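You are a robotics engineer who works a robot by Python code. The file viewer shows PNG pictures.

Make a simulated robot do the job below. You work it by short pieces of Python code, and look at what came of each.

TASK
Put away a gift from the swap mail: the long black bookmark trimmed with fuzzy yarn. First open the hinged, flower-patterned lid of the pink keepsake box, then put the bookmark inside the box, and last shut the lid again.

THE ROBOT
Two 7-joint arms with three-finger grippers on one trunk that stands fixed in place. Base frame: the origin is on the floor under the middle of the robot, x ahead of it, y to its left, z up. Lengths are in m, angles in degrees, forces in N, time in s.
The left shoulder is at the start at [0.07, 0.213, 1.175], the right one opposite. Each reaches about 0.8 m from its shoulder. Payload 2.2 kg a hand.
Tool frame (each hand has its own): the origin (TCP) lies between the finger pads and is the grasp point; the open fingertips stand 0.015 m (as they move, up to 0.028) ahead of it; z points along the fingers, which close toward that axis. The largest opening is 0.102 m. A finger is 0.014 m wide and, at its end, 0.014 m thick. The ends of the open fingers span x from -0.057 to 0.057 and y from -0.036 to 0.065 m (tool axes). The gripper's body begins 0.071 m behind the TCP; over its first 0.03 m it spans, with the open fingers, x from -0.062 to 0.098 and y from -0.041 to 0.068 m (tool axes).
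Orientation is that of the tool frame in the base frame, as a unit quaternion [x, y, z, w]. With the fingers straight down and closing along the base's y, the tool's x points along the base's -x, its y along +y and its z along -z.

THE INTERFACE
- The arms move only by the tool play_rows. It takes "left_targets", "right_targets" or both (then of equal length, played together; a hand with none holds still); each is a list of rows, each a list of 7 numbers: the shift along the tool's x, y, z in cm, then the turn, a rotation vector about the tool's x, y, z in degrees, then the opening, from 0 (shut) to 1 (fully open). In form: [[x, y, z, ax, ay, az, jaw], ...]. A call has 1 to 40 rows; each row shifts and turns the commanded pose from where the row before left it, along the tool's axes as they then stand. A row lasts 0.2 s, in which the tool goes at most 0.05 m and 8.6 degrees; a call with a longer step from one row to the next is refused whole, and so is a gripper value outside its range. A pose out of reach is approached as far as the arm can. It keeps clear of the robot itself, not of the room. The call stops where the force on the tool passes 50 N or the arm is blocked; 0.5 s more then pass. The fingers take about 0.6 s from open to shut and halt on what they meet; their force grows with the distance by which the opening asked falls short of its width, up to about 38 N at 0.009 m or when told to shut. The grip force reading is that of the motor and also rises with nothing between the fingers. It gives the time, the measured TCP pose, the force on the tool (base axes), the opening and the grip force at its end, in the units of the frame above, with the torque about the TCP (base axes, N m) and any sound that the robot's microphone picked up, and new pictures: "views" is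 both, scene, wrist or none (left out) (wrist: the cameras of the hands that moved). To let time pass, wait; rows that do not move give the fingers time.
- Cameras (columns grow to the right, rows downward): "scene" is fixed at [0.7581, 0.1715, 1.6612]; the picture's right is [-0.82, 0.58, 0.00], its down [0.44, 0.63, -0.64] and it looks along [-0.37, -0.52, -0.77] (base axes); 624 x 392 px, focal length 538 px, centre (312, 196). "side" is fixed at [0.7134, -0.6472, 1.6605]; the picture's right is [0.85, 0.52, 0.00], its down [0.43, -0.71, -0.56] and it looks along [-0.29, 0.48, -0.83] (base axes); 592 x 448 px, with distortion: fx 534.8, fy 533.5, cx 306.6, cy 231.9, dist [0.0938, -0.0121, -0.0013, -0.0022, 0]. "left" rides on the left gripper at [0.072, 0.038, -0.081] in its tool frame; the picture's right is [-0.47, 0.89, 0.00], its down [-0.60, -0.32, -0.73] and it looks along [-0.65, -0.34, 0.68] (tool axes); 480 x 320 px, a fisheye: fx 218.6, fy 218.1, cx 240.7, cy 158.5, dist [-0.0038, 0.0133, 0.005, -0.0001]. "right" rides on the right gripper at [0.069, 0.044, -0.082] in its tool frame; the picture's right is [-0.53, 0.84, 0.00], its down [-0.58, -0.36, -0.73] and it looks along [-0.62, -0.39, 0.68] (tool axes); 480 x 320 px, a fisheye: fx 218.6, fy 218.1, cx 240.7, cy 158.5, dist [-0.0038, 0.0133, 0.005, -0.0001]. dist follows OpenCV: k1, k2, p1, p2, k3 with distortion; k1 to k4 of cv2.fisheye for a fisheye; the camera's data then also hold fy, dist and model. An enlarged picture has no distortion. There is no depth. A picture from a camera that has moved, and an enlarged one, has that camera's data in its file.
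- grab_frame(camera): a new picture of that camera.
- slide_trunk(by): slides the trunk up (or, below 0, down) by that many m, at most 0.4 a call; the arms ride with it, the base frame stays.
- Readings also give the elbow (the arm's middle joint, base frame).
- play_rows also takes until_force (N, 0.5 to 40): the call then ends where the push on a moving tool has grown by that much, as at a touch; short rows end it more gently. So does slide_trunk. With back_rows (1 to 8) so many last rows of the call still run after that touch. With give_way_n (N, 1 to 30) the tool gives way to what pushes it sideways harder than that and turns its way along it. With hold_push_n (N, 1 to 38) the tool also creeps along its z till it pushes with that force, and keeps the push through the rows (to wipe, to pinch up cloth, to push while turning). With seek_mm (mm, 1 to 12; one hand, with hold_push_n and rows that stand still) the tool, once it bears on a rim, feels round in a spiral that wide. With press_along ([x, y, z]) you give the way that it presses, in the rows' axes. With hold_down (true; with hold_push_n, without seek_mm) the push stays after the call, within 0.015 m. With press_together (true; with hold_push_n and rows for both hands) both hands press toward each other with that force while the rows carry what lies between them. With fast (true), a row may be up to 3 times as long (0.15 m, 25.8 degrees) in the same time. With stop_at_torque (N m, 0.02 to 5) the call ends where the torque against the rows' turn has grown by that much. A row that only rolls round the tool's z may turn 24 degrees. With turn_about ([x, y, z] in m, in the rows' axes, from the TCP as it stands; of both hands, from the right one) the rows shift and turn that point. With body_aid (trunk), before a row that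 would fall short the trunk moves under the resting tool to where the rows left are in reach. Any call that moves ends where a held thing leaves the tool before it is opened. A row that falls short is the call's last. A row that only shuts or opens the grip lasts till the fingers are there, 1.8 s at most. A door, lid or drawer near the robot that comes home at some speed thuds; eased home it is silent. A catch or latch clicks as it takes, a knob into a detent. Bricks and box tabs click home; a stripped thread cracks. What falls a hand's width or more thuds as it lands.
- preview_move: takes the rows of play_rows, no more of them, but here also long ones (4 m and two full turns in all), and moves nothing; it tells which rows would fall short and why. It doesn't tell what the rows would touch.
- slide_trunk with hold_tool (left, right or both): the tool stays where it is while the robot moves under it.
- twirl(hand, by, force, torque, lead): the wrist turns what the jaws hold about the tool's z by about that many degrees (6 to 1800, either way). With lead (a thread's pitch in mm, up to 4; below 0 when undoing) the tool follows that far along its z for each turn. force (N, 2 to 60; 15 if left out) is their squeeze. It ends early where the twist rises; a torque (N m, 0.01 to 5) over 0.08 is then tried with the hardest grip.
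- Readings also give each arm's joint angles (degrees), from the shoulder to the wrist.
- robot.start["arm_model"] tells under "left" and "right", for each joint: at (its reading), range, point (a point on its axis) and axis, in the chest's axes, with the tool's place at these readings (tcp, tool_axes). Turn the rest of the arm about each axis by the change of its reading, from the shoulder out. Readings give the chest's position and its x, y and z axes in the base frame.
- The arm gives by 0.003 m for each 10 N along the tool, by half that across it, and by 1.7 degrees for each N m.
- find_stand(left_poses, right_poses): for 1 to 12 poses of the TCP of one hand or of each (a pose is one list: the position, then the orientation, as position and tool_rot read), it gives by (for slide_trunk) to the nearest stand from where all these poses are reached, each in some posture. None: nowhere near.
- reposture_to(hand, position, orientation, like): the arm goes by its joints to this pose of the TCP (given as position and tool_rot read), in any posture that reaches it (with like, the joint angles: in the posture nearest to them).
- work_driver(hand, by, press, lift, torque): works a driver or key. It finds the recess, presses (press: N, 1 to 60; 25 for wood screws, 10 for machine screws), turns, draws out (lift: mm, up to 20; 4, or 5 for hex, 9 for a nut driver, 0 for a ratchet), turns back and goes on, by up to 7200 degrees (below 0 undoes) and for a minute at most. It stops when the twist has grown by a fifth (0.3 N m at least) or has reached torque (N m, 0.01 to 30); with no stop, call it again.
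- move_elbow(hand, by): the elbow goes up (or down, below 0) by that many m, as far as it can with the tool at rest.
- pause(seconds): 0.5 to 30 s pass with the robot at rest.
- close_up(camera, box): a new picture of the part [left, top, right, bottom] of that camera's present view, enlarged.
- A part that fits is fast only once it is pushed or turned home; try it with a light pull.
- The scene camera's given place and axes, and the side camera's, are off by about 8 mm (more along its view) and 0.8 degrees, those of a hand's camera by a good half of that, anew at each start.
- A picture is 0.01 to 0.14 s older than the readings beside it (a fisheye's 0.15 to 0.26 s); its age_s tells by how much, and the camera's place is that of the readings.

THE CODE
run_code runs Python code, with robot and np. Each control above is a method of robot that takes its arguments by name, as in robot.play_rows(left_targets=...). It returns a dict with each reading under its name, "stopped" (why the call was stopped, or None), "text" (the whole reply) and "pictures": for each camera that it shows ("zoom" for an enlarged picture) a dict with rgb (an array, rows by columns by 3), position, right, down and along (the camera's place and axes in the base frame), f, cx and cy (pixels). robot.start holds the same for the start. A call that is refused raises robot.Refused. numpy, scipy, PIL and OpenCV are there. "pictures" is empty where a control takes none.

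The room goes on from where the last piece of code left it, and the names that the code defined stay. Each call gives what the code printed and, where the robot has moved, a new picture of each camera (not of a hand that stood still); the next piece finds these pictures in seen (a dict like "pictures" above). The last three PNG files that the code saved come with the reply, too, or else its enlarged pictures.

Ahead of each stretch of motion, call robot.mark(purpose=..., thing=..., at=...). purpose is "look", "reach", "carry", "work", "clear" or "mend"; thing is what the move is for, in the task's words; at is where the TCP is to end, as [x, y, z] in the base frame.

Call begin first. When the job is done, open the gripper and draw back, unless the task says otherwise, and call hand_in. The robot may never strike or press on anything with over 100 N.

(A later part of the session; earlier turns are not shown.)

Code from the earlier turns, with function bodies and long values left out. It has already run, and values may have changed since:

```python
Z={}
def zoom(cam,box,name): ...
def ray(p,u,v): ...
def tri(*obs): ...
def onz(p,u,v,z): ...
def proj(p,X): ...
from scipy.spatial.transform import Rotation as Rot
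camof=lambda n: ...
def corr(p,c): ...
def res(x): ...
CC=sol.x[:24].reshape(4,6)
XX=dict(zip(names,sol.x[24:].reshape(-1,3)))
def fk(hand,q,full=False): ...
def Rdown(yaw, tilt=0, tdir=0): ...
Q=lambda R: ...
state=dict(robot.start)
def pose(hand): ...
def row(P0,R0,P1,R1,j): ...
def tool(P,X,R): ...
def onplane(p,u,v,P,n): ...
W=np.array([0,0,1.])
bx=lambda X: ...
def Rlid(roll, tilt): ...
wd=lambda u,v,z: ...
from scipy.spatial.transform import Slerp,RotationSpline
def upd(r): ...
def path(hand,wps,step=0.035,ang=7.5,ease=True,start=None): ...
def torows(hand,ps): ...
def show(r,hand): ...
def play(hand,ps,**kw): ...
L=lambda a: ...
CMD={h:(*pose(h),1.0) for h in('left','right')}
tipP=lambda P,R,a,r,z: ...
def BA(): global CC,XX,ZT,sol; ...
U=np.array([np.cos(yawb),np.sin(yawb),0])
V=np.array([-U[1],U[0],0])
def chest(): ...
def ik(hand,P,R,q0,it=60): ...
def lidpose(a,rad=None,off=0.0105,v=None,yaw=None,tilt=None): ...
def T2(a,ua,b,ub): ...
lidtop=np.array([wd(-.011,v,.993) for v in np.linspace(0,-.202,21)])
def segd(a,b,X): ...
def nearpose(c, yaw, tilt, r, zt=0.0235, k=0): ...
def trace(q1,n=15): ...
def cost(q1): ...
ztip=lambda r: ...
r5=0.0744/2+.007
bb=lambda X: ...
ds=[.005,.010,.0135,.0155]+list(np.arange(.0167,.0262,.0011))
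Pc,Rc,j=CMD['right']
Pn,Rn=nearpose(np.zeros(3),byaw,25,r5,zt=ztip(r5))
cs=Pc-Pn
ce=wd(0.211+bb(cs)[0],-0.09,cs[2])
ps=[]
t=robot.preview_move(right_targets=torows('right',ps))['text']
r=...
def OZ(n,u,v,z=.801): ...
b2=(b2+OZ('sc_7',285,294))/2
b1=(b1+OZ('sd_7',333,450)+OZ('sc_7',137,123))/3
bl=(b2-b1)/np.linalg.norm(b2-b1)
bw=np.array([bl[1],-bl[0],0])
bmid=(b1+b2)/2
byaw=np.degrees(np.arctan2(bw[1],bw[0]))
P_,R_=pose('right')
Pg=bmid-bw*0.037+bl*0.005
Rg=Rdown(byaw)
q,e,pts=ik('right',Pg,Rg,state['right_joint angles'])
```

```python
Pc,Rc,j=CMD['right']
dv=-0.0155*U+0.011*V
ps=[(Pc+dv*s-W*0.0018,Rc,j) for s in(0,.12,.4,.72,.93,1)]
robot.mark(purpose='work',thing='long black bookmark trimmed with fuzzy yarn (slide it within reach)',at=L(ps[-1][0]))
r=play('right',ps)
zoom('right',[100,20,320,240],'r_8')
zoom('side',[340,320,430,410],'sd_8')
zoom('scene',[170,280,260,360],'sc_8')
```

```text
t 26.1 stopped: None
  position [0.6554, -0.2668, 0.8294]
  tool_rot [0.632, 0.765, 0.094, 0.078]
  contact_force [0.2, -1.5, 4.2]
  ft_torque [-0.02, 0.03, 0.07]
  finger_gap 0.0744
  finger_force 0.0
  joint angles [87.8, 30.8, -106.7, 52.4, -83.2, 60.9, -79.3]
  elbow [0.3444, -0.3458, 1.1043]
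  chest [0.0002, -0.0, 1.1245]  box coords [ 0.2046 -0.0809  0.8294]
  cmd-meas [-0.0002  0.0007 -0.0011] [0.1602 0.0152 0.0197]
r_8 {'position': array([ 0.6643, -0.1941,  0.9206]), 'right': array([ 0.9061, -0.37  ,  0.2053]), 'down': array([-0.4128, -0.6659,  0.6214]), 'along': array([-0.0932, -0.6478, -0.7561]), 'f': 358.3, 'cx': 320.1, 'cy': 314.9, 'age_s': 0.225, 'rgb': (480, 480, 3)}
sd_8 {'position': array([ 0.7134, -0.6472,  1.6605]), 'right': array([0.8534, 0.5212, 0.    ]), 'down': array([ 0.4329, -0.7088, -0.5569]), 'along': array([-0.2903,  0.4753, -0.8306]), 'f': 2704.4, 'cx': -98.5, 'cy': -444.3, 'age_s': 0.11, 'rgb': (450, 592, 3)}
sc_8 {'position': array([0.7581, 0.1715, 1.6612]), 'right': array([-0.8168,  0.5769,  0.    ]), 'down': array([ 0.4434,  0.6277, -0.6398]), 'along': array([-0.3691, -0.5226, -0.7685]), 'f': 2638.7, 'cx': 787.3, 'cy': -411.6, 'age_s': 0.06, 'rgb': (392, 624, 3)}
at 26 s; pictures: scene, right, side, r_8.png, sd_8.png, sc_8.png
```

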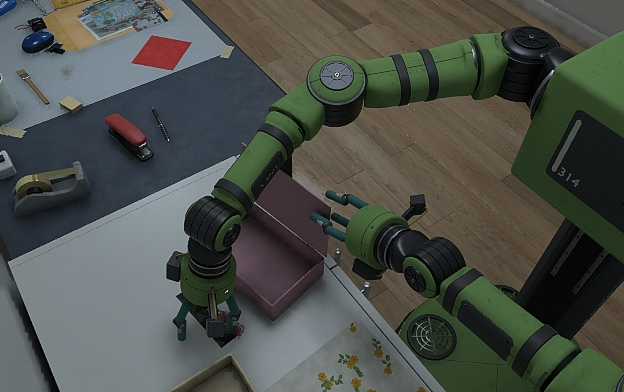

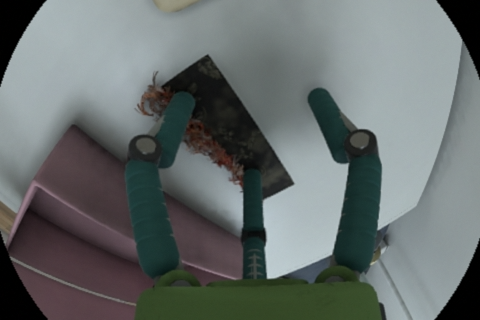

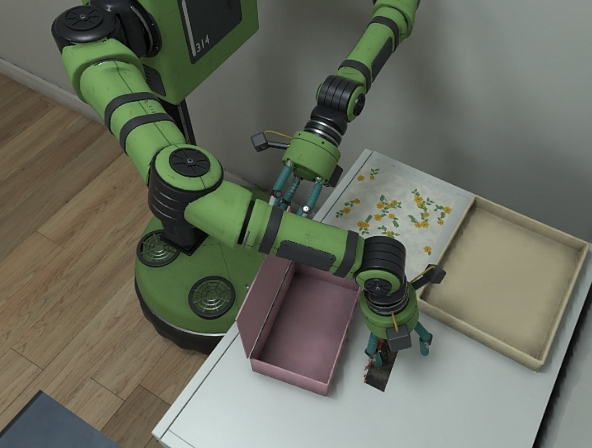

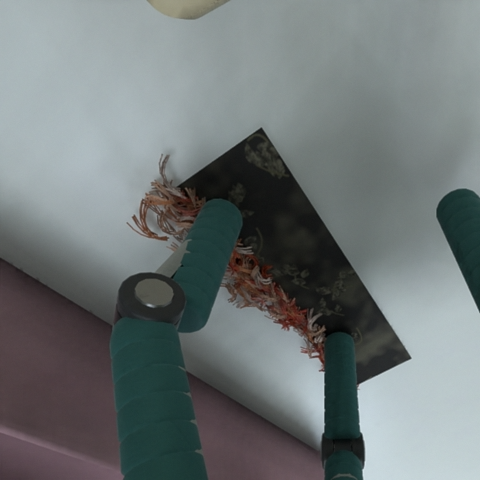

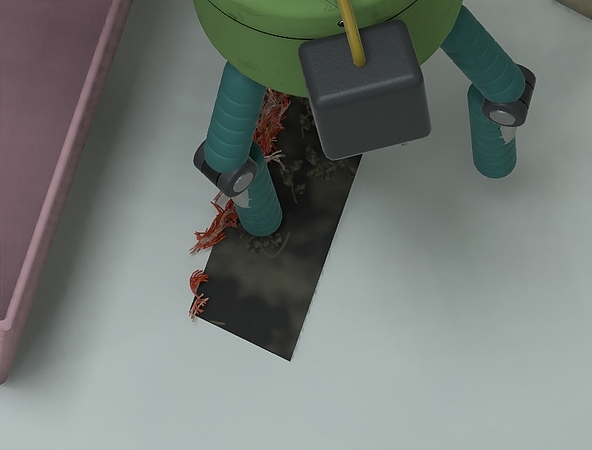

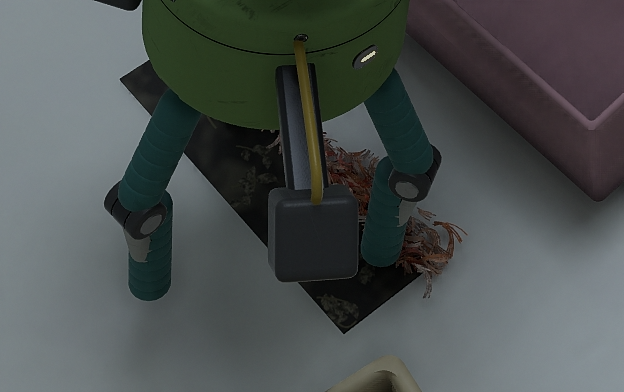

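```python
b2=(OZ('r_8',262,127)+OZ('sc_8',344,334))/2;b1=(OZ('r_8',412,358)+OZ('sd_8',290,361)+OZ('sc_8',119,78))/3
bl=(b2-b1)/np.linalg.norm(b2-b1);bw=np.array([bl[1],-bl[0],0]);bmid=(b1+b2)/2;byaw=np.degrees(np.arctan2(bw[1],bw[0]));print(bmid,bx(bmid),byaw)
P_,R_=pose('right')
for a in(-30,210,90):print(a,bb(tipP(P_,R_,a,r5,ztip(r5))))
jg=.82;rgp=.0473
Pg=bmid-bw*0.0362+bl*0.004;Pg[2]=0.7995+ztip(rgp);Rg=Rdown(byaw);print(Pg,bx(Pg))
for a in(-30,210,90):print(a,bb(tipP(Pg,Rg,a,rgp,ztip(rgp))),'knuckle u',bx(tipP(Pg,Rg,a,rgp+.018,-.028))[0]-.009)
q,e,pts=ik('right',Pg,Rg,state['right_joint angles']);print(np.round(q),e,pts[3],segd(pts[3],pts[5],lidtop))
Pc,Rc,j=CMD['right'];ps=[]
for s,h in[(0.02,.007),(.17,.013),(.42,.016),(.68,.016),(.9,.014),(1,.010),(1,.006)]:
    P=Pc+(Pg-Pc)*s+h*W;R=Slerp([0,1],Rot.from_matrix([Rc,Rg]))(s).as_matrix();ps.append((P,R,j+(jg-j)*min(1,s*2)))
    print([bb(tipP(P,R,a,.046,ztip(.046))) for a in(-30,90)])
t=robot.preview_move(right_targets=torows('right',ps+[(Pg-.004*W,Rg,jg)]))['text'];print(t)
if t.startswith('every') and min(bx(tipP(Pg,Rg,a,rgp+.018,-.028))[0]-.009 for a in(-30,210))>.131:
    robot.mark(purpose='reach',thing='long black bookmark trimmed with fuzzy yarn',at=L(Pg))
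    r=play('right',ps)
    zoom('right',[130,30,370,270],'r_9')
    zoom('side',[325,320,425,410],'sd_9')
    zoom('scene',[175,275,275,360],'sc_9')
```

```text
[ 0.6671 -0.279   0.801 ] [ 0.2138 -0.0951  0.801 ] 7.979708163783802
-30 [-0.0277  0.0511  0.8016]
210 [-0.0238 -0.0254  0.8017]
90 [0.0385 0.0161 0.8177]
[ 0.6307 -0.28    0.821 ] [ 0.1779 -0.0892  0.821 ]
-30 [-0.0598  0.045   0.7995] knuckle u 0.13932736477945398
210 [-0.0598 -0.037   0.7995] knuckle u 0.13317089578730407
90 [0.0111 0.004  0.7995] knuckle u 0.23405391501889963
[  86.   22. -107.   34.  -77.   76.  -87.] 2.7539618406526242e-05 [ 0.358  -0.3026  1.0938] 0.08078320061172699
[array([-0.0296,  0.0532,  0.8082]), array([0.0393, 0.0167, 0.8245])]
[array([-0.0342,  0.0518,  0.8138]), array([0.035 , 0.0148, 0.8276])]
[array([-0.0418,  0.0494,  0.8161]), array([0.0276, 0.0115, 0.8258])]
[array([-0.0497,  0.0469,  0.8155]), array([0.0198, 0.0081, 0.8208])]
[array([-0.0562,  0.0448,  0.813 ]), array([0.0129, 0.0053, 0.8147])]
[array([-0.0592,  0.0438,  0.8088]), array([0.0098, 0.004 , 0.8088])]
[array([-0.0592,  0.0438,  0.8048]), array([0.0098, 0.004 , 0.8048])]
every row is in reach
t 27.9 stopped: None
  position [0.6308, -0.2791, 0.827]
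  tool_rot [0.655, 0.756, -0.001, -0.001]
  contact_force [0.3, -0.8, -0.2]
  ft_torque [-0.04, 0.02, 0.01]
  finger_gap 0.081
  finger_force 0.1
  joint angles [86.0, 22.4, -106.2, 34.1, -77.2, 77.3, -87.5]
  elbow [0.3571, -0.3039, 1.0947]
  chest [0.0006, -0.0002, 1.1245]  box coords [ 0.1781 -0.0883  0.827 ]
  cmd-meas [-0.0001 -0.0009  0.    ] [ 0.0113 -0.1616 -0.2088]
r_9 {'position': array([ 0.663 , -0.2037,  0.9081]), 'right': array([ 0.9126, -0.4089, -0.0016]), 'down': array([-0.2779, -0.6231,  0.7311]), 'along': array([-0.2999, -0.6668, -0.6823]), 'f': 338.5, 'cx': 216.5, 'cy': 261.2, 'age_s': 0.237, 'rgb': (480, 480, 3)}
sd_9 {'position': array([ 0.7134, -0.6472,  1.6605]), 'right': array([0.8534, 0.5212, 0.    ]), 'down': array([ 0.4329, -0.7088, -0.5569]), 'along': array([-0.2903,  0.4753, -0.8306]), 'f': 2701.9, 'cx': -48.0, 'cy': -443.9, 'age_s': 0.055, 'rgb': (450, 592, 3)}
sc_9 {'position': array([0.7581, 0.1715, 1.6612]), 'right': array([-0.8168,  0.5769,  0.    ]), 'down': array([ 0.4434,  0.6277, -0.6398]), 'along': array([-0.3691, -0.5226, -0.7685]), 'f': 2483.5, 'cx': 713.2, 'cy': -364.3, 'age_s': 0.071, 'rgb': (392, 624, 3)}
at 28 s; pictures: scene, right, side, r_9.png, sd_9.png, sc_9.png
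```

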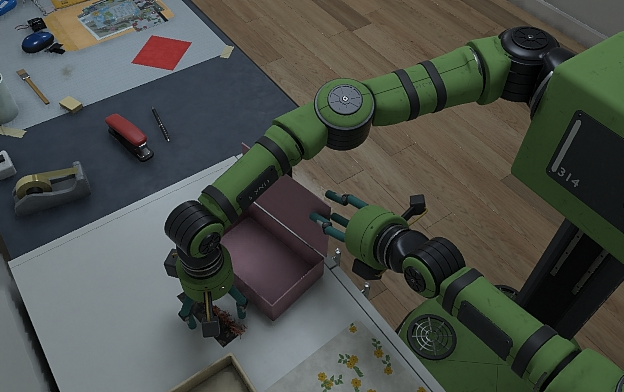

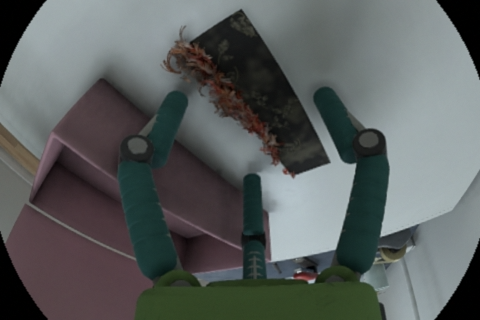

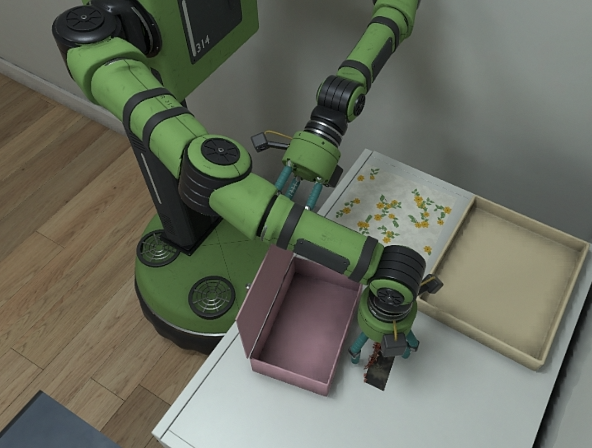

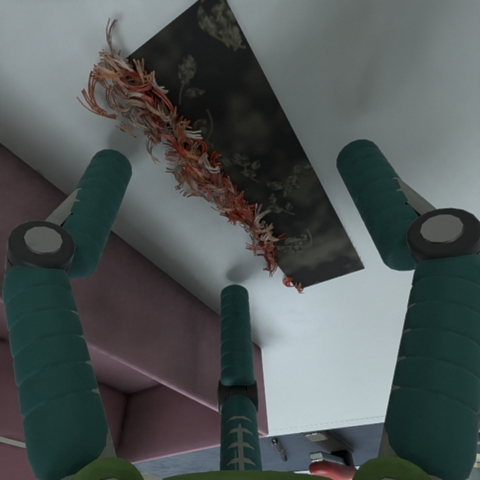

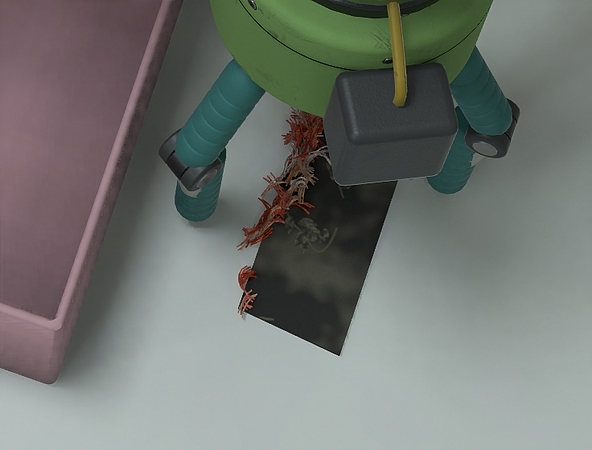

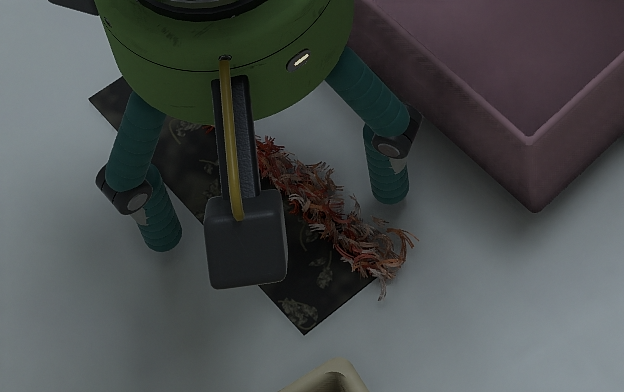

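```python
Pc,Rc,j=CMD['right']
ps=[(Pc-W*d,Rc,j) for d in [.002,.0035]+list(np.arange(.0044,.011,.0009))]
r=play('right',ps,until_force=2.5)
Pt,Rt=pose('right');print('table at',Pt[2]-ztip(.0475))
CMD['right']=(Pt,Rc,j)
if r['stopped'] and 'force' in r['stopped']:
    ps=[(Pt-W*0.0012+W*(ztip(.0993*jj/2+.007)-ztip(.0475)),Rc,jj) for jj in(.78,.74,.70,.655,.61)]
    r=play('right',ps)
    zoom('right',[130,20,370,260],'r_10')
    zoom('side',[335,320,425,400],'sd_10')
    zoom('scene',[175,280,265,355],'sc_10')
```

```text
t 30.0 stopped: stopped in row 8 (right hand): the force on the tool changed by as much as was asked; the commanded pose now lies on the row's line, as far along as the tool got
  position [0.6312, -0.2802, 0.8212]
  tool_rot [0.655, 0.756, -0.001, -0.001]
  contact_force [-1.3, 0.5, -0.6]
  ft_torque [-0.04, -0.03, 0.0]
  finger_gap 0.081
  finger_force 0.0
  joint angles [85.4, 22.2, -106.1, 33.4, -77.3, 76.7, -87.8]
  elbow [0.3589, -0.3028, 1.0949]
  chest [0.0006, -0.0001, 1.1245]  box coords [ 0.1783 -0.0894  0.8212]
  cmd-meas [0. 0. 0.] [0. 0. 0.]
table at 0.7997600163132165
t 31.6 stopped: None
  position [0.6295, -0.2805, 0.8247]
  tool_rot [0.655, 0.756, 0.0, 0.0]
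  contact_force [0.2, -0.8, 4.4]
  ft_torque [0.02, 0.03, 0.02]
  finger_gap 0.0596
  finger_force 0.2
  joint angles [85.8, 22.5, -106.1, 34.0, -77.3, 77.0, -87.6]
  elbow [0.3572, -0.3039, 1.0962]
  chest [-0.0009, -0.0001, 1.1234]  box coords [ 0.1766 -0.0894  0.8247]
  cmd-meas [ 0.0017  0.0003 -0.0005] [ 0.      0.     -0.2088]
r_10 {'position': array([ 0.6643, -0.2047,  0.9059]), 'right': array([ 0.913 , -0.4081,  0.0002]), 'down': array([-0.2787, -0.6229,  0.731 ]), 'along': array([-0.2982, -0.6675, -0.6824]), 'f': 331.3, 'cx': 216.3, 'cy': 285.8, 'age_s': 0.216, 'rgb': (480, 480, 3)}
sd_10 {'position': array([ 0.7134, -0.6472,  1.6605]), 'right': array([0.8534, 0.5212, 0.    ]), 'down': array([ 0.4329, -0.7088, -0.5569]), 'along': array([-0.2903,  0.4753, -0.8306]), 'f': 3034.7, 'cx': -118.7, 'cy': -498.6, 'age_s': 0.102, 'rgb': (450, 592, 3)}
sc_10 {'position': array([0.7581, 0.1715, 1.6612]), 'right': array([-0.8168,  0.5769,  0.    ]), 'down': array([ 0.4434,  0.6277, -0.6398]), 'along': array([-0.3691, -0.5226, -0.7685]), 'f': 2814.6, 'cx': 792.9, 'cy': -439.0, 'age_s': 0.051, 'rgb': (392, 624, 3)}
at 32 s; pictures: scene, right, side, r_10.png, sd_10.png, sc_10.png
```

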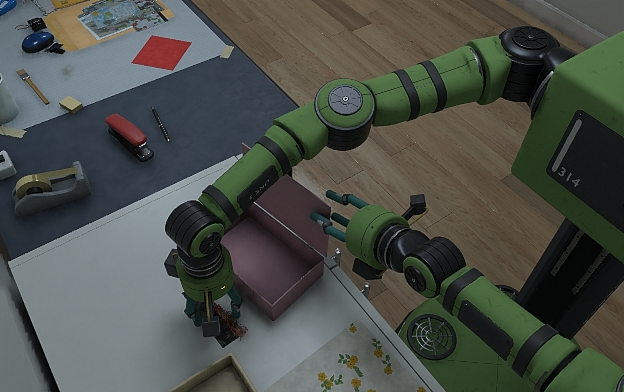

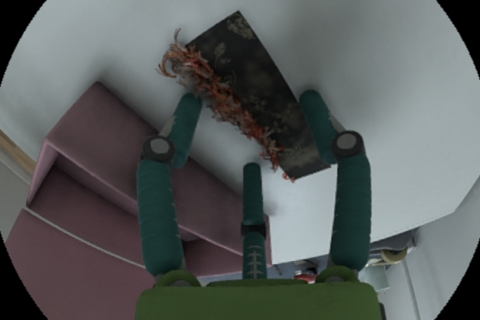

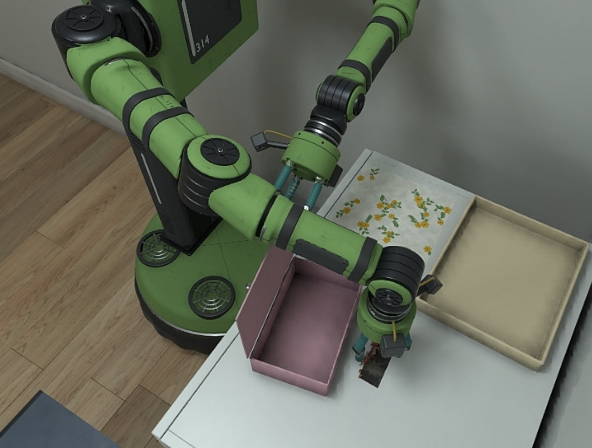

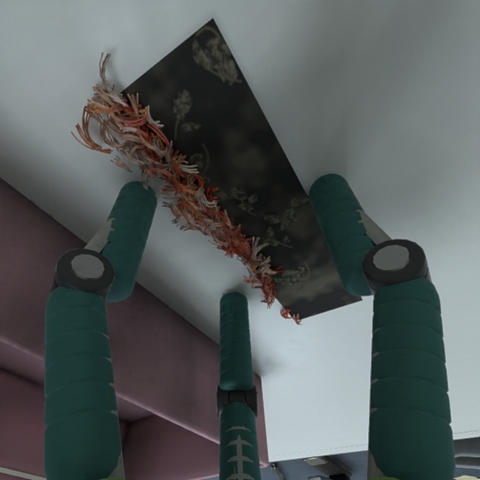

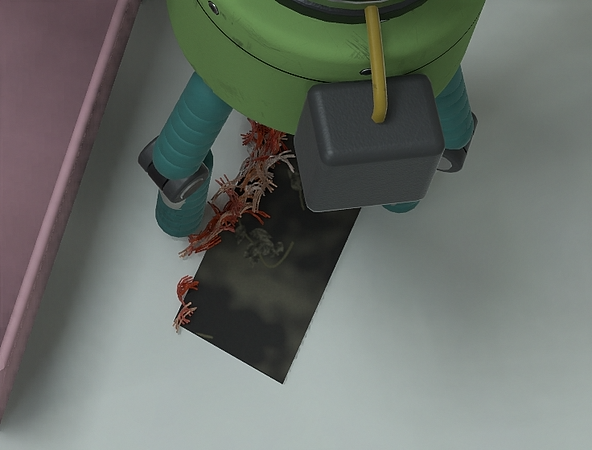

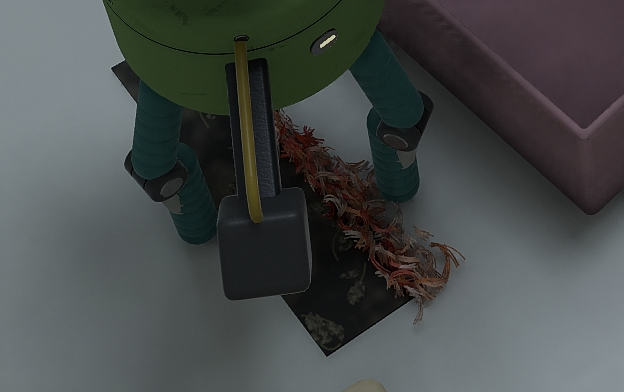

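```python
Pc,Rc,j=CMD['right'];z0=Pc[2]-ztip(.0993*.61/2+.007)
for jj in(.57,.53,.495,.46):
    P=Pc.copy();P[2]=z0+ztip(.0993*jj/2+.007)-0.0002
    r=play('right',[(P,Rc,jj)])
    if r['right_finger_force']>6:break
print(jj)
zoom('right',[130,20,370,260],'r_11')
zoom('side',[335,320,425,400],'sd_11')
zoom('scene',[175,280,265,355],'sc_11')
```

```text
t 32.0 stopped: None
  position [0.6293, -0.2802, 0.8252]
  tool_rot [0.655, 0.756, 0.0, 0.0]
  contact_force [-0.6, 0.6, 3.8]
  ft_torque [-0.02, 0.01, -0.01]
  finger_gap 0.0562
  finger_force 1.6
  joint angles [85.9, 22.7, -106.1, 34.4, -77.4, 77.0, -87.4]
  elbow [0.3555, -0.304, 1.0964]
  chest [-0.0008, 0.0001, 1.1234]  box coords [ 0.1764 -0.0891  0.8252]
  cmd-meas [ 0.0019  0.     -0.0006] [ 0.      0.     -0.2088]
t 32.5 stopped: None
  position [0.6303, -0.28, 0.8252]
  tool_rot [0.655, 0.756, 0.0, 0.0]
  contact_force [-1.4, 0.2, 2.8]
  ft_torque [-0.03, 0.02, -0.01]
  finger_gap 0.0547
  finger_force 10.3
  joint angles [85.9, 22.5, -106.1, 34.1, -77.3, 77.1, -87.6]
  elbow [0.3564, -0.3001, 1.0961]
  chest [-0.0009, 0.0001, 1.1234]  box coords [ 0.1774 -0.0891  0.8252]
  cmd-meas [ 0.0009 -0.0002 -0.0002] [ 0.      0.     -0.2088]
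0.53
r_11 {'position': array([ 0.6629, -0.2059,  0.9083]), 'right': array([ 0.9137, -0.4064,  0.001 ]), 'down': array([-0.2782, -0.6236,  0.7305]), 'along': array([-0.2962, -0.6677, -0.6829]), 'f': 331.3, 'cx': 216.3, 'cy': 285.8, 'age_s': 0.214, 'rgb': (480, 480, 3)}
sd_11 {'position': array([ 0.7134, -0.6472,  1.6605]), 'right': array([0.8534, 0.5212, 0.    ]), 'down': array([ 0.4329, -0.7088, -0.5569]), 'along': array([-0.2903,  0.4753, -0.8306]), 'f': 3034.7, 'cx': -118.7, 'cy': -498.6, 'age_s': 0.099, 'rgb': (450, 592, 3)}
sc_11 {'position': array([0.7581, 0.1715, 1.6612]), 'right': array([-0.8168,  0.5769,  0.    ]), 'down': array([ 0.4434,  0.6277, -0.6398]), 'along': array([-0.3691, -0.5226, -0.7685]), 'f': 2814.6, 'cx': 792.9, 'cy': -439.0, 'age_s': 0.048, 'rgb': (392, 624, 3)}
at 32 s; pictures: scene, right, side, r_11.png, sd_11.png, sc_11.png
```

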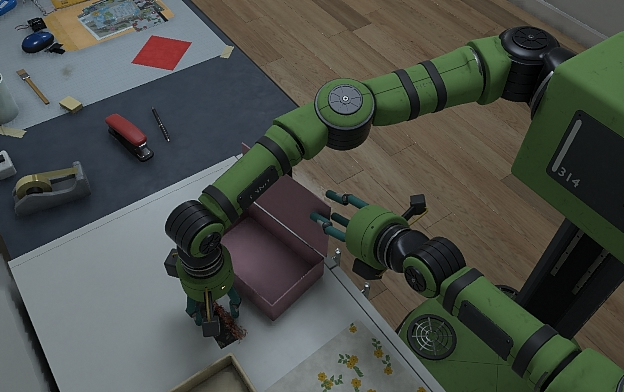

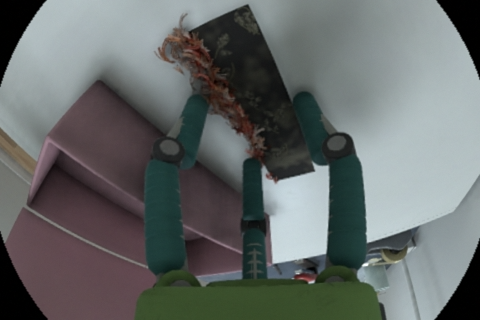

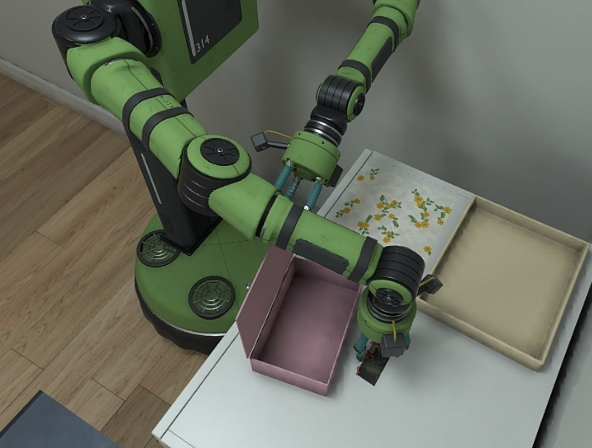

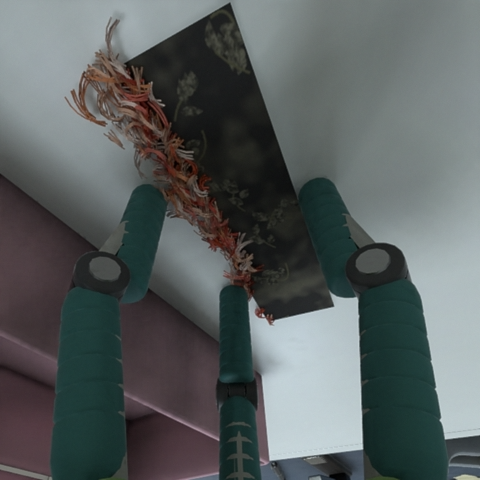

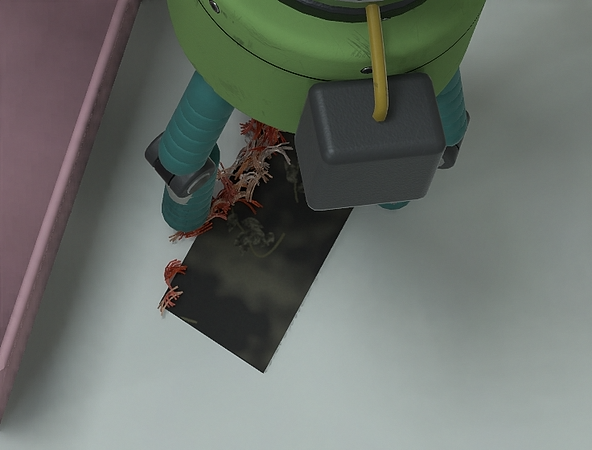

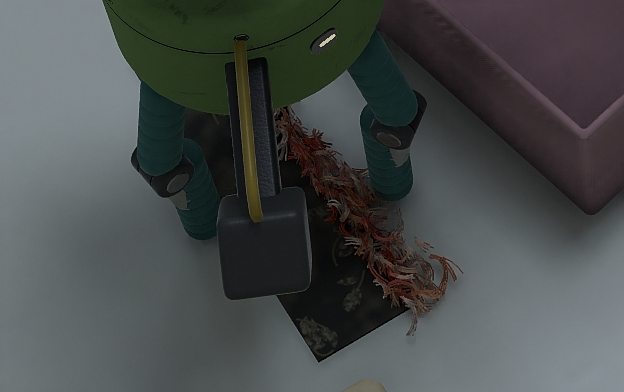

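```python
Pgr,Rgr=pose('right')
b2=(OZ('r_11',230,2)+OZ('sc_11',318,363))/2;b1=(OZ('r_11',334,307)+OZ('sd_11',264,373))/2
tb1,tb2=Rgr.T@(b1-Pgr),Rgr.T@(b2-Pgr);d=b2-b1;print(tb1,tb2,np.degrees(np.arctan2(d[1],d[0]))-90)
Pc,Rc,j=CMD['right']
robot.mark(purpose='carry',thing='long black bookmark trimmed with fuzzy yarn',at=L(wd(.058,-.103,.829)))
r=play('right',[(Pc+W*h,Rc,j) for h in(.003,.009,.018,.026)])
zoom('right',[130,20,370,260],'r_12')
zoom('side',[325,305,435,405],'sd_12')
zoom('scene',[170,270,280,360],'sc_12')
```

```text
[-0.0671  0.02    0.0242] [0.0632 0.0377 0.0242] 0.43664898925658235
t 33.8 stopped: None
  position [0.6307, -0.2809, 0.8508]
  tool_rot [0.655, 0.756, 0.0, 0.0]
  contact_force [-0.2, -0.1, 0.0]
  ft_torque [0.02, -0.01, 0.0]
  finger_gap 0.0547
  finger_force 10.0
  joint angles [88.8, 23.9, -105.8, 36.9, -77.5, 79.3, -86.3]
  elbow [0.3573, -0.3108, 1.1066]
  chest [-0.0002, -0.0, 1.1237]  box coords [ 0.1777 -0.09    0.8508]
  cmd-meas [0.0005 0.0007 0.0002] [ 0.      0.     -0.2088]
r_12 {'position': array([ 0.6635, -0.2059,  0.9323]), 'right': array([ 0.913 , -0.4079,  0.0007]), 'down': array([-0.279 , -0.6234,  0.7303]), 'along': array([-0.2975, -0.6671, -0.683 ]), 'f': 331.3, 'cx': 216.3, 'cy': 285.8, 'age_s': 0.22, 'rgb': (480, 480, 3)}
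sd_12 {'position': array([ 0.7134, -0.6472,  1.6605]), 'right': array([0.8534, 0.5212, 0.    ]), 'down': array([ 0.4329, -0.7088, -0.5569]), 'along': array([-0.2903,  0.4753, -0.8306]), 'f': 2428.8, 'cx': -35.9, 'cy': -331.1, 'age_s': 0.072, 'rgb': (450, 592, 3)}
sc_12 {'position': array([0.7581, 0.1715, 1.6612]), 'right': array([-0.8168,  0.5769,  0.    ]), 'down': array([ 0.4434,  0.6277, -0.6398]), 'along': array([-0.3691, -0.5226, -0.7685]), 'f': 2345.5, 'cx': 690.9, 'cy': -322.3, 'age_s': 0.088, 'rgb': (392, 624, 3)}
at 34 s; pictures: scene, right, side, r_12.png, sd_12.png, sc_12.png
```

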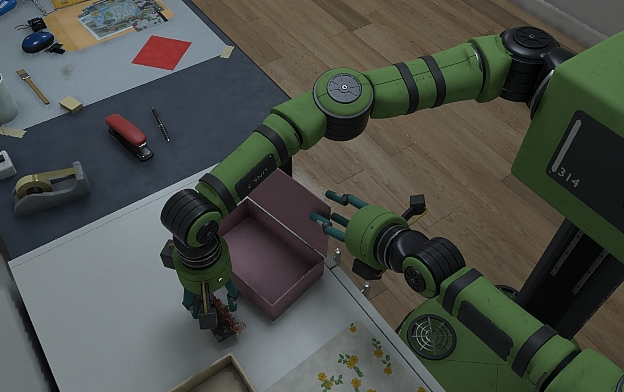

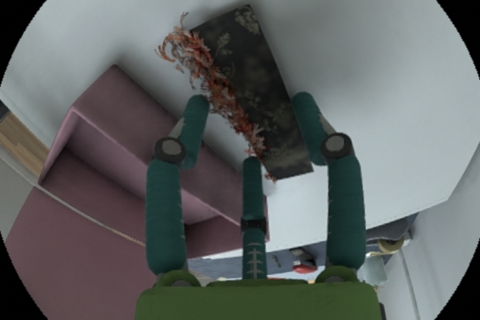

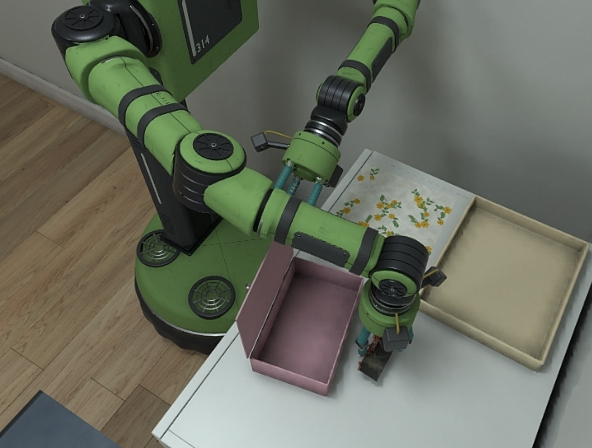

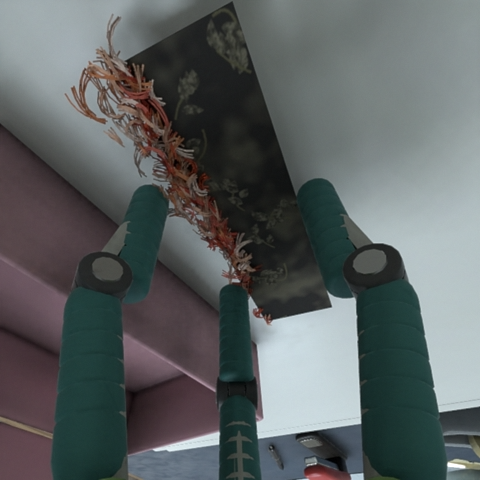

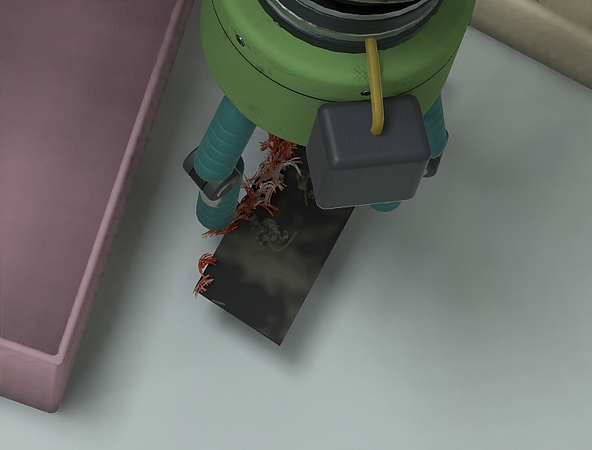

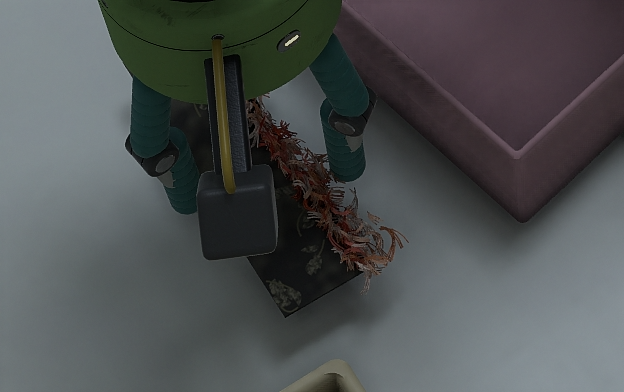

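```python
Pc,Rc,j=CMD['right'];Rb=Rdown(15)
Ri=lambda s:Slerp([0,1],Rot.from_matrix([Rc,Rb]))(s).as_matrix()
wps=[(wd(.174,-.091,.885),Ri(.1),j),(wd(.145,-.095,.902),Ri(.35),j),(wd(.085,-.103,.902),Ri(.85),j),(wd(.059,-.105,.885),Rb,j),(wd(.058,-.105,.838),Rb,j)]
ps=path('right',wps,step=.019)
q=state['right_joint angles']
for p_,R_,_ in ps:
    q,e,pts=ik('right',p_,R_,q);print(bx(p_),np.round(q),pts[3],round(segd(pts[3],pts[5],lidtop),3))
t=robot.preview_move(right_targets=torows('right',ps))['text'];print(t)
if t.startswith('every'):
    r=play('right',ps)
    zoom('right',[100,0,400,300],'r_13')
    zoom('side',[210,200,400,410],'sd_13')
    zoom('scene',[175,125,365,345],'sc_13')
```

```text
[ 0.1779 -0.0896  0.8626] [  90.   24. -106.   38.  -77.   80.  -86.] [ 0.3557 -0.3131  1.1163] 0.11
[ 0.1754 -0.0905  0.88  ] [  92.   26. -106.   41.  -77.   82.  -85.] [ 0.3533 -0.3202  1.1266] 0.122
[ 0.1679 -0.092   0.8926] [  94.   29. -106.   46.  -78.   83.  -83.] [ 0.3475 -0.3337  1.1358] 0.131
[ 0.15   -0.0943  0.9014] [  96.   34. -106.   55.  -78.   83.  -80.] [ 0.3346 -0.3588  1.1451] 0.139
[ 0.1329 -0.0967  0.902 ] [  98.   38. -107.   63.  -79.   82.  -78.] [ 0.3226 -0.3784  1.1488] 0.139
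[ 0.1148 -0.0993  0.902 ] [  99.   42. -107.   70.  -80.   82.  -77.] [ 0.3096 -0.3963  1.1515] 0.138
[ 0.0967 -0.1017  0.902 ] [ 100.   46. -108.   76.  -81.   81.  -75.] [ 0.2964 -0.4121  1.1533] 0.136
[ 0.0797 -0.1035  0.9012] [ 100.   50. -108.   81.  -82.   81.  -74.] [ 0.2839 -0.4255  1.154 ] 0.133
[ 0.0621 -0.1048  0.8909] [ 100.   53. -109.   86.  -83.   80.  -73.] [ 0.2715 -0.4377  1.1506] 0.122
[ 0.0586 -0.105   0.8776] [  99.   53. -109.   87.  -84.   78.  -73.] [ 0.2703 -0.4394  1.1456] 0.11
[ 0.0582 -0.105   0.8608] [  97.   53. -110.   87.  -85.   76.  -73.] [ 0.2718 -0.4385  1.1392] 0.096
[ 0.058  -0.105   0.8457] [  95.   53. -111.   86.  -85.   74.  -73.] [ 0.2737 -0.4372  1.1332] 0.083
[ 0.058 -0.105  0.838] [  95.   53. -111.   86.  -86.   73.  -73.] [ 0.2746 -0.4364  1.1301] 0.076
every row is in reach
t 36.8 stopped: None
  position [0.5154, -0.3193, 0.8365]
  tool_rot [0.609, 0.793, -0.002, -0.002]
  contact_force [0.2, -0.4, 0.0]
  ft_torque [-0.03, -0.01, -0.01]
  finger_gap 0.0547
  finger_force 9.9
  joint angles [94.6, 52.5, -111.0, 85.6, -85.7, 73.3, -73.0]
  elbow [0.2753, -0.4332, 1.1302]
  chest [0.0, -0.0001, 1.1233]  box coords [ 0.0571 -0.1055  0.8365]
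  cmd-meas [0.0008 0.0007 0.0015] [ 0.0423 -0.3214  0.0463]
r_13 {'position': array([ 0.5402, -0.242 ,  0.9182]), 'right': array([ 0.9544, -0.2986, -0.0035]), 'down': array([-0.2006, -0.6496,  0.7333]), 'along': array([-0.2212, -0.6991, -0.68  ]), 'f': 229.5, 'cx': 218.0, 'cy': 259.8, 'age_s': 0.211, 'rgb': (480, 480, 3)}
sd_13 {'position': array([ 0.7134, -0.6472,  1.6605]), 'right': array([0.8534, 0.5212, 0.    ]), 'down': array([ 0.4329, -0.7088, -0.5569]), 'along': array([-0.2903,  0.4753, -0.8306]), 'f': 1152.8, 'cx': 299.1, 'cy': 68.8, 'age_s': 0.064, 'rgb': (450, 592, 3)}
sc_13 {'position': array([0.7581, 0.1715, 1.6612]), 'right': array([-0.8168,  0.5769,  0.    ]), 'down': array([ 0.4434,  0.6277, -0.6398]), 'along': array([-0.3691, -0.5226, -0.7685]), 'f': 959.5, 'cx': 386.8, 'cy': 126.5, 'age_s': 0.08, 'rgb': (392, 624, 3)}
at 37 s; pictures: scene, right, side, r_13.png, sd_13.png, sc_13.png
```

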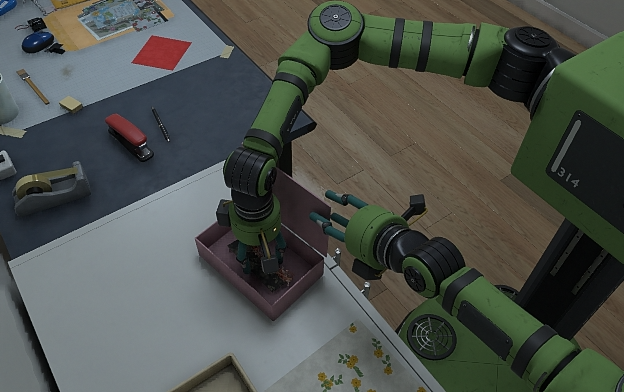

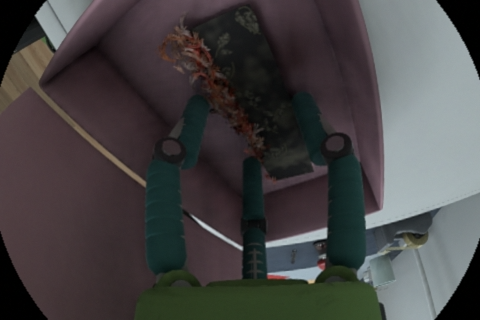

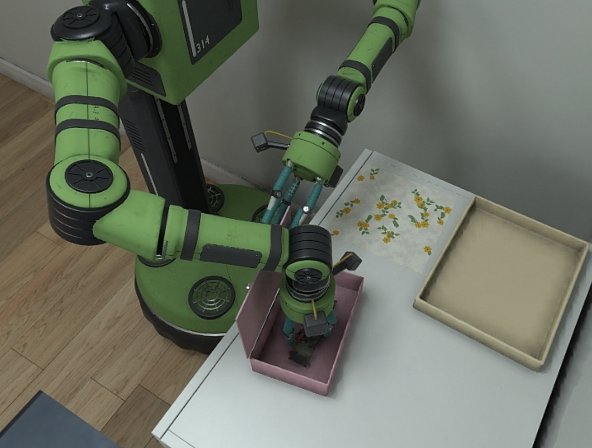

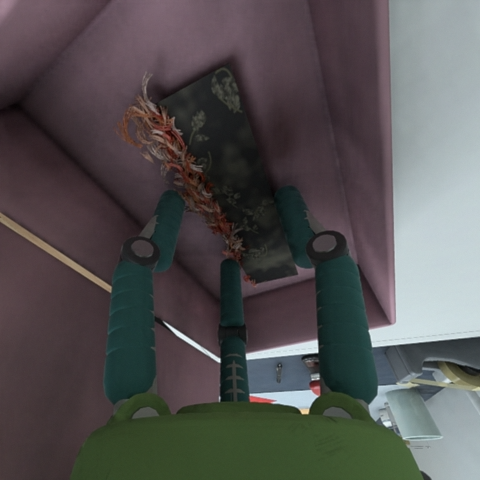

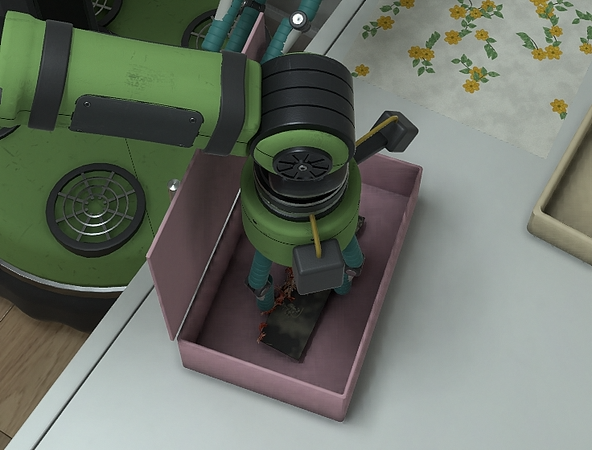

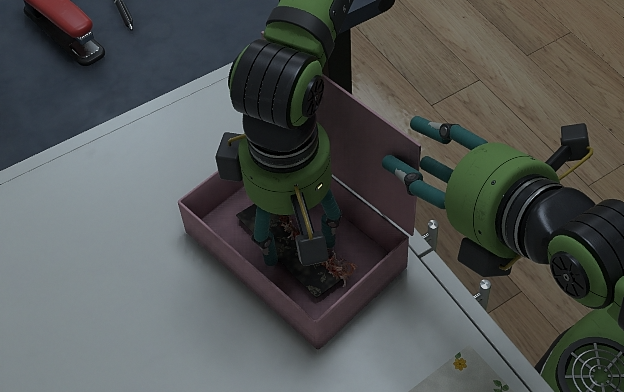

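```python
Pc,Rc,j=CMD['right']
r=play('right',[(Pc-W*d,Rc,j) for d in[.003,.005]+list(np.arange(.0062,.0135,.0011))],until_force=2.5)
Pt,_=pose('right')
if Pt[2]<0.834:
    Pend=np.array([.52,-.45,1.07])
    robot.mark(purpose='clear',thing='long black bookmark trimmed with fuzzy yarn',at=L(Pend))
    ps=[(Pt,Rc,.60),(Pt+W*.0005,Rc,.66)]
    ps+=path('right',[(Pt+W*.02,Rc,.66),(Pt+W*.075+U*.002,Rc,.66),(Pt+W*.15+U*.012-V*.035,Rc,.66),(Pend,Rc,.66)],step=.036,start=ps[-1])
    ps.insert(2,(Pt+W*.005,Rc,.66))
    t=robot.preview_move(right_targets=torows('right',ps))['text'];print(t)
    if t.startswith('every'):
        r=play('right',ps)
        zoom('side',[210,200,400,410],'sd_14')
        zoom('scene',[175,125,365,345],'sc_14')
```

```text
t 38.7 stopped: stopped in row 7 (right hand): the force on the tool changed by as much as was asked; the commanded pose now lies on the row's line, as far along as the tool got
  position [0.5162, -0.3188, 0.8297]
  tool_rot [0.61, 0.793, -0.002, -0.001]
  contact_force [-0.1, 0.3, 0.4]
  ft_torque [0.0, 0.01, 0.02]
  finger_gap 0.0547
  finger_force 10.1
  joint angles [93.7, 52.2, -111.0, 85.2, -86.1, 72.4, -73.0]
  elbow [0.2789, -0.435, 1.1271]
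  chest [-0.0003, -0.0, 1.1233]  box coords [ 0.058  -0.1052  0.8297]
  cmd-meas [0. 0. 0.] [0. 0. 0.]
every row is in reach
t 42.0 stopped: None
  position [0.5197, -0.4509, 1.0699]
  tool_rot [0.606, 0.796, 0.002, 0.003]
  contact_force [-0.6, 0.4, 1.0]
  ft_torque [-0.03, 0.02, 0.02]
  finger_gap 0.0647
  finger_force 0.1
  joint angles [117.0, 54.7, -103.7, 59.7, -80.9, 104.5, -101.1]
  elbow [0.249, -0.4434, 1.2078]
  chest [-0.0001, 0.0001, 1.1234]  box coords [ 0.036  -0.2355  1.0699]
  cmd-meas [0.0003 0.0009 0.0001] [ 0.0274  0.4121 -0.4355]
sd_14 {'position': array([ 0.7134, -0.6472,  1.6605]), 'right': array([0.8534, 0.5212, 0.    ]), 'down': array([ 0.4329, -0.7088, -0.5569]), 'along': array([-0.2903,  0.4753, -0.8306]), 'f': 1152.8, 'cx': 299.1, 'cy': 68.8, 'age_s': 0.049, 'rgb': (450, 592, 3)}
sc_14 {'position': array([0.7581, 0.1715, 1.6612]), 'right': array([-0.8168,  0.5769,  0.    ]), 'down': array([ 0.4434,  0.6277, -0.6398]), 'along': array([-0.3691, -0.5226, -0.7685]), 'f': 959.5, 'cx': 386.8, 'cy': 126.5, 'age_s': 0.065, 'rgb': (392, 624, 3)}
at 42 s; pictures: scene, right, side, sd_14.png, sc_14.png
```

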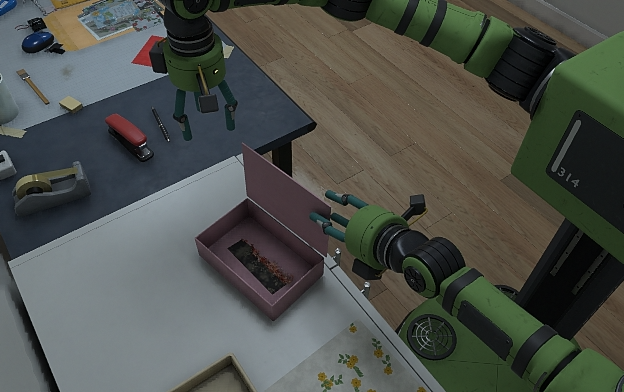

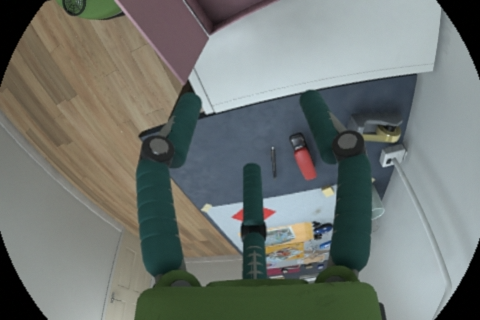

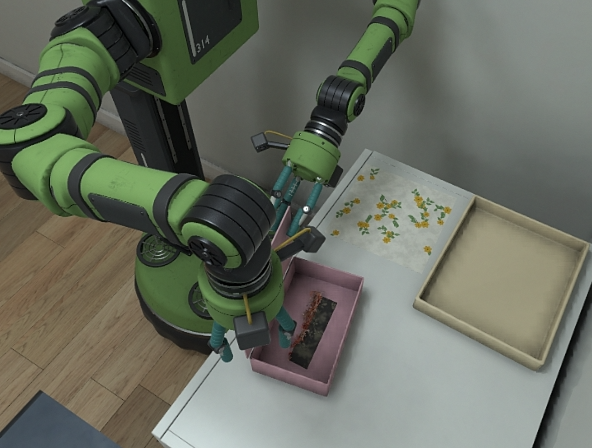

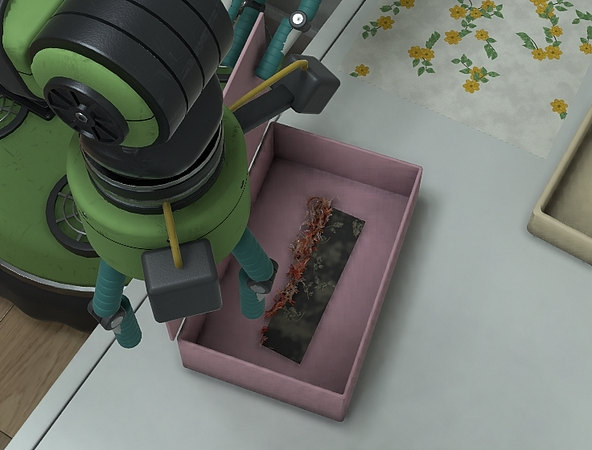

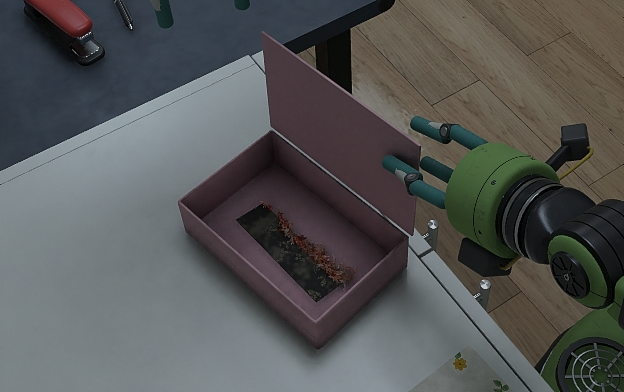

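```python
ps=[]
for a in(93,87,80,73,66,59,52,45,38,32,26,21,16.5,12.5,9,6,3.7,1.8,0):
    P,R=lidpose(a);ps.append((P+U*np.interp(a,[15,30],[.0008,0]),R,.35))
t=robot.preview_move(left_targets=torows('left',ps))['text'];print(t)
if t.startswith('every'):
    robot.mark(purpose='work',thing='flower-patterned lid of the pink keepsake box',at=L(ps[-1][0]))
    r=play('left',ps);print([l for l in r['text'].split('\n') if 'sound' in l or 'hear' in l])
    zoom('left',[190,60,320,190],'l_15')
    zoom('scene',[235,275,325,345],'sc_15')
    zoom('scene',[175,175,345,335],'sc_15b')
```

```text
every row is in reach
t 46.2 stopped: None
  position [0.5734, -0.1975, 0.8641]
  tool_rot [0.725, -0.327, 0.353, 0.494]
  contact_force [-0.9, -0.8, 0.7]
  ft_torque [-0.05, 0.01, -0.01]
  finger_gap 0.0348
  finger_force 0.1
  joint angles [59.5, 1.5, -74.6, 51.8, -48.4, 30.4, -50.3]
  elbow [0.3341, 0.1958, 0.9757]
  chest [-0.0002, -0.0001, 1.1234]  box coords [0.1375 0.0028 0.8641]
  cmd-meas [ 0.0007 -0.0007  0.0026] [-0.2453 -0.2201 -0.2172]
['heard: thud']
l_15 {'position': array([ 0.5659, -0.1418,  0.9654]), 'right': array([-0.9781, -0.2042,  0.0405]), 'down': array([-0.1993,  0.8622, -0.4656]), 'along': array([ 0.0602, -0.4634, -0.8841]), 'f': 723.2, 'cx': 183.5, 'cy': 369.2, 'age_s': 0.212, 'rgb': (480, 480, 3)}
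sc_15 {'position': array([0.7581, 0.1715, 1.6612]), 'right': array([-0.8168,  0.5769,  0.    ]), 'down': array([ 0.4434,  0.6277, -0.6398]), 'along': array([-0.3691, -0.5226, -0.7685]), 'f': 3015.6, 'cx': 491.2, 'cy': -442.4, 'age_s': 0.053, 'rgb': (392, 624, 3)}
sc_15b {'position': array([0.7581, 0.1715, 1.6612]), 'right': array([-0.8168,  0.5769,  0.    ]), 'down': array([ 0.4434,  0.6277, -0.6398]), 'along': array([-0.3691, -0.5226, -0.7685]), 'f': 1319.3, 'cx': 439.4, 'cy': 51.5, 'age_s': 0.053, 'rgb': (392, 624, 3)}
at 46 s; pictures: scene, left, side, l_15.png, sc_15.png, sc_15b.png
```

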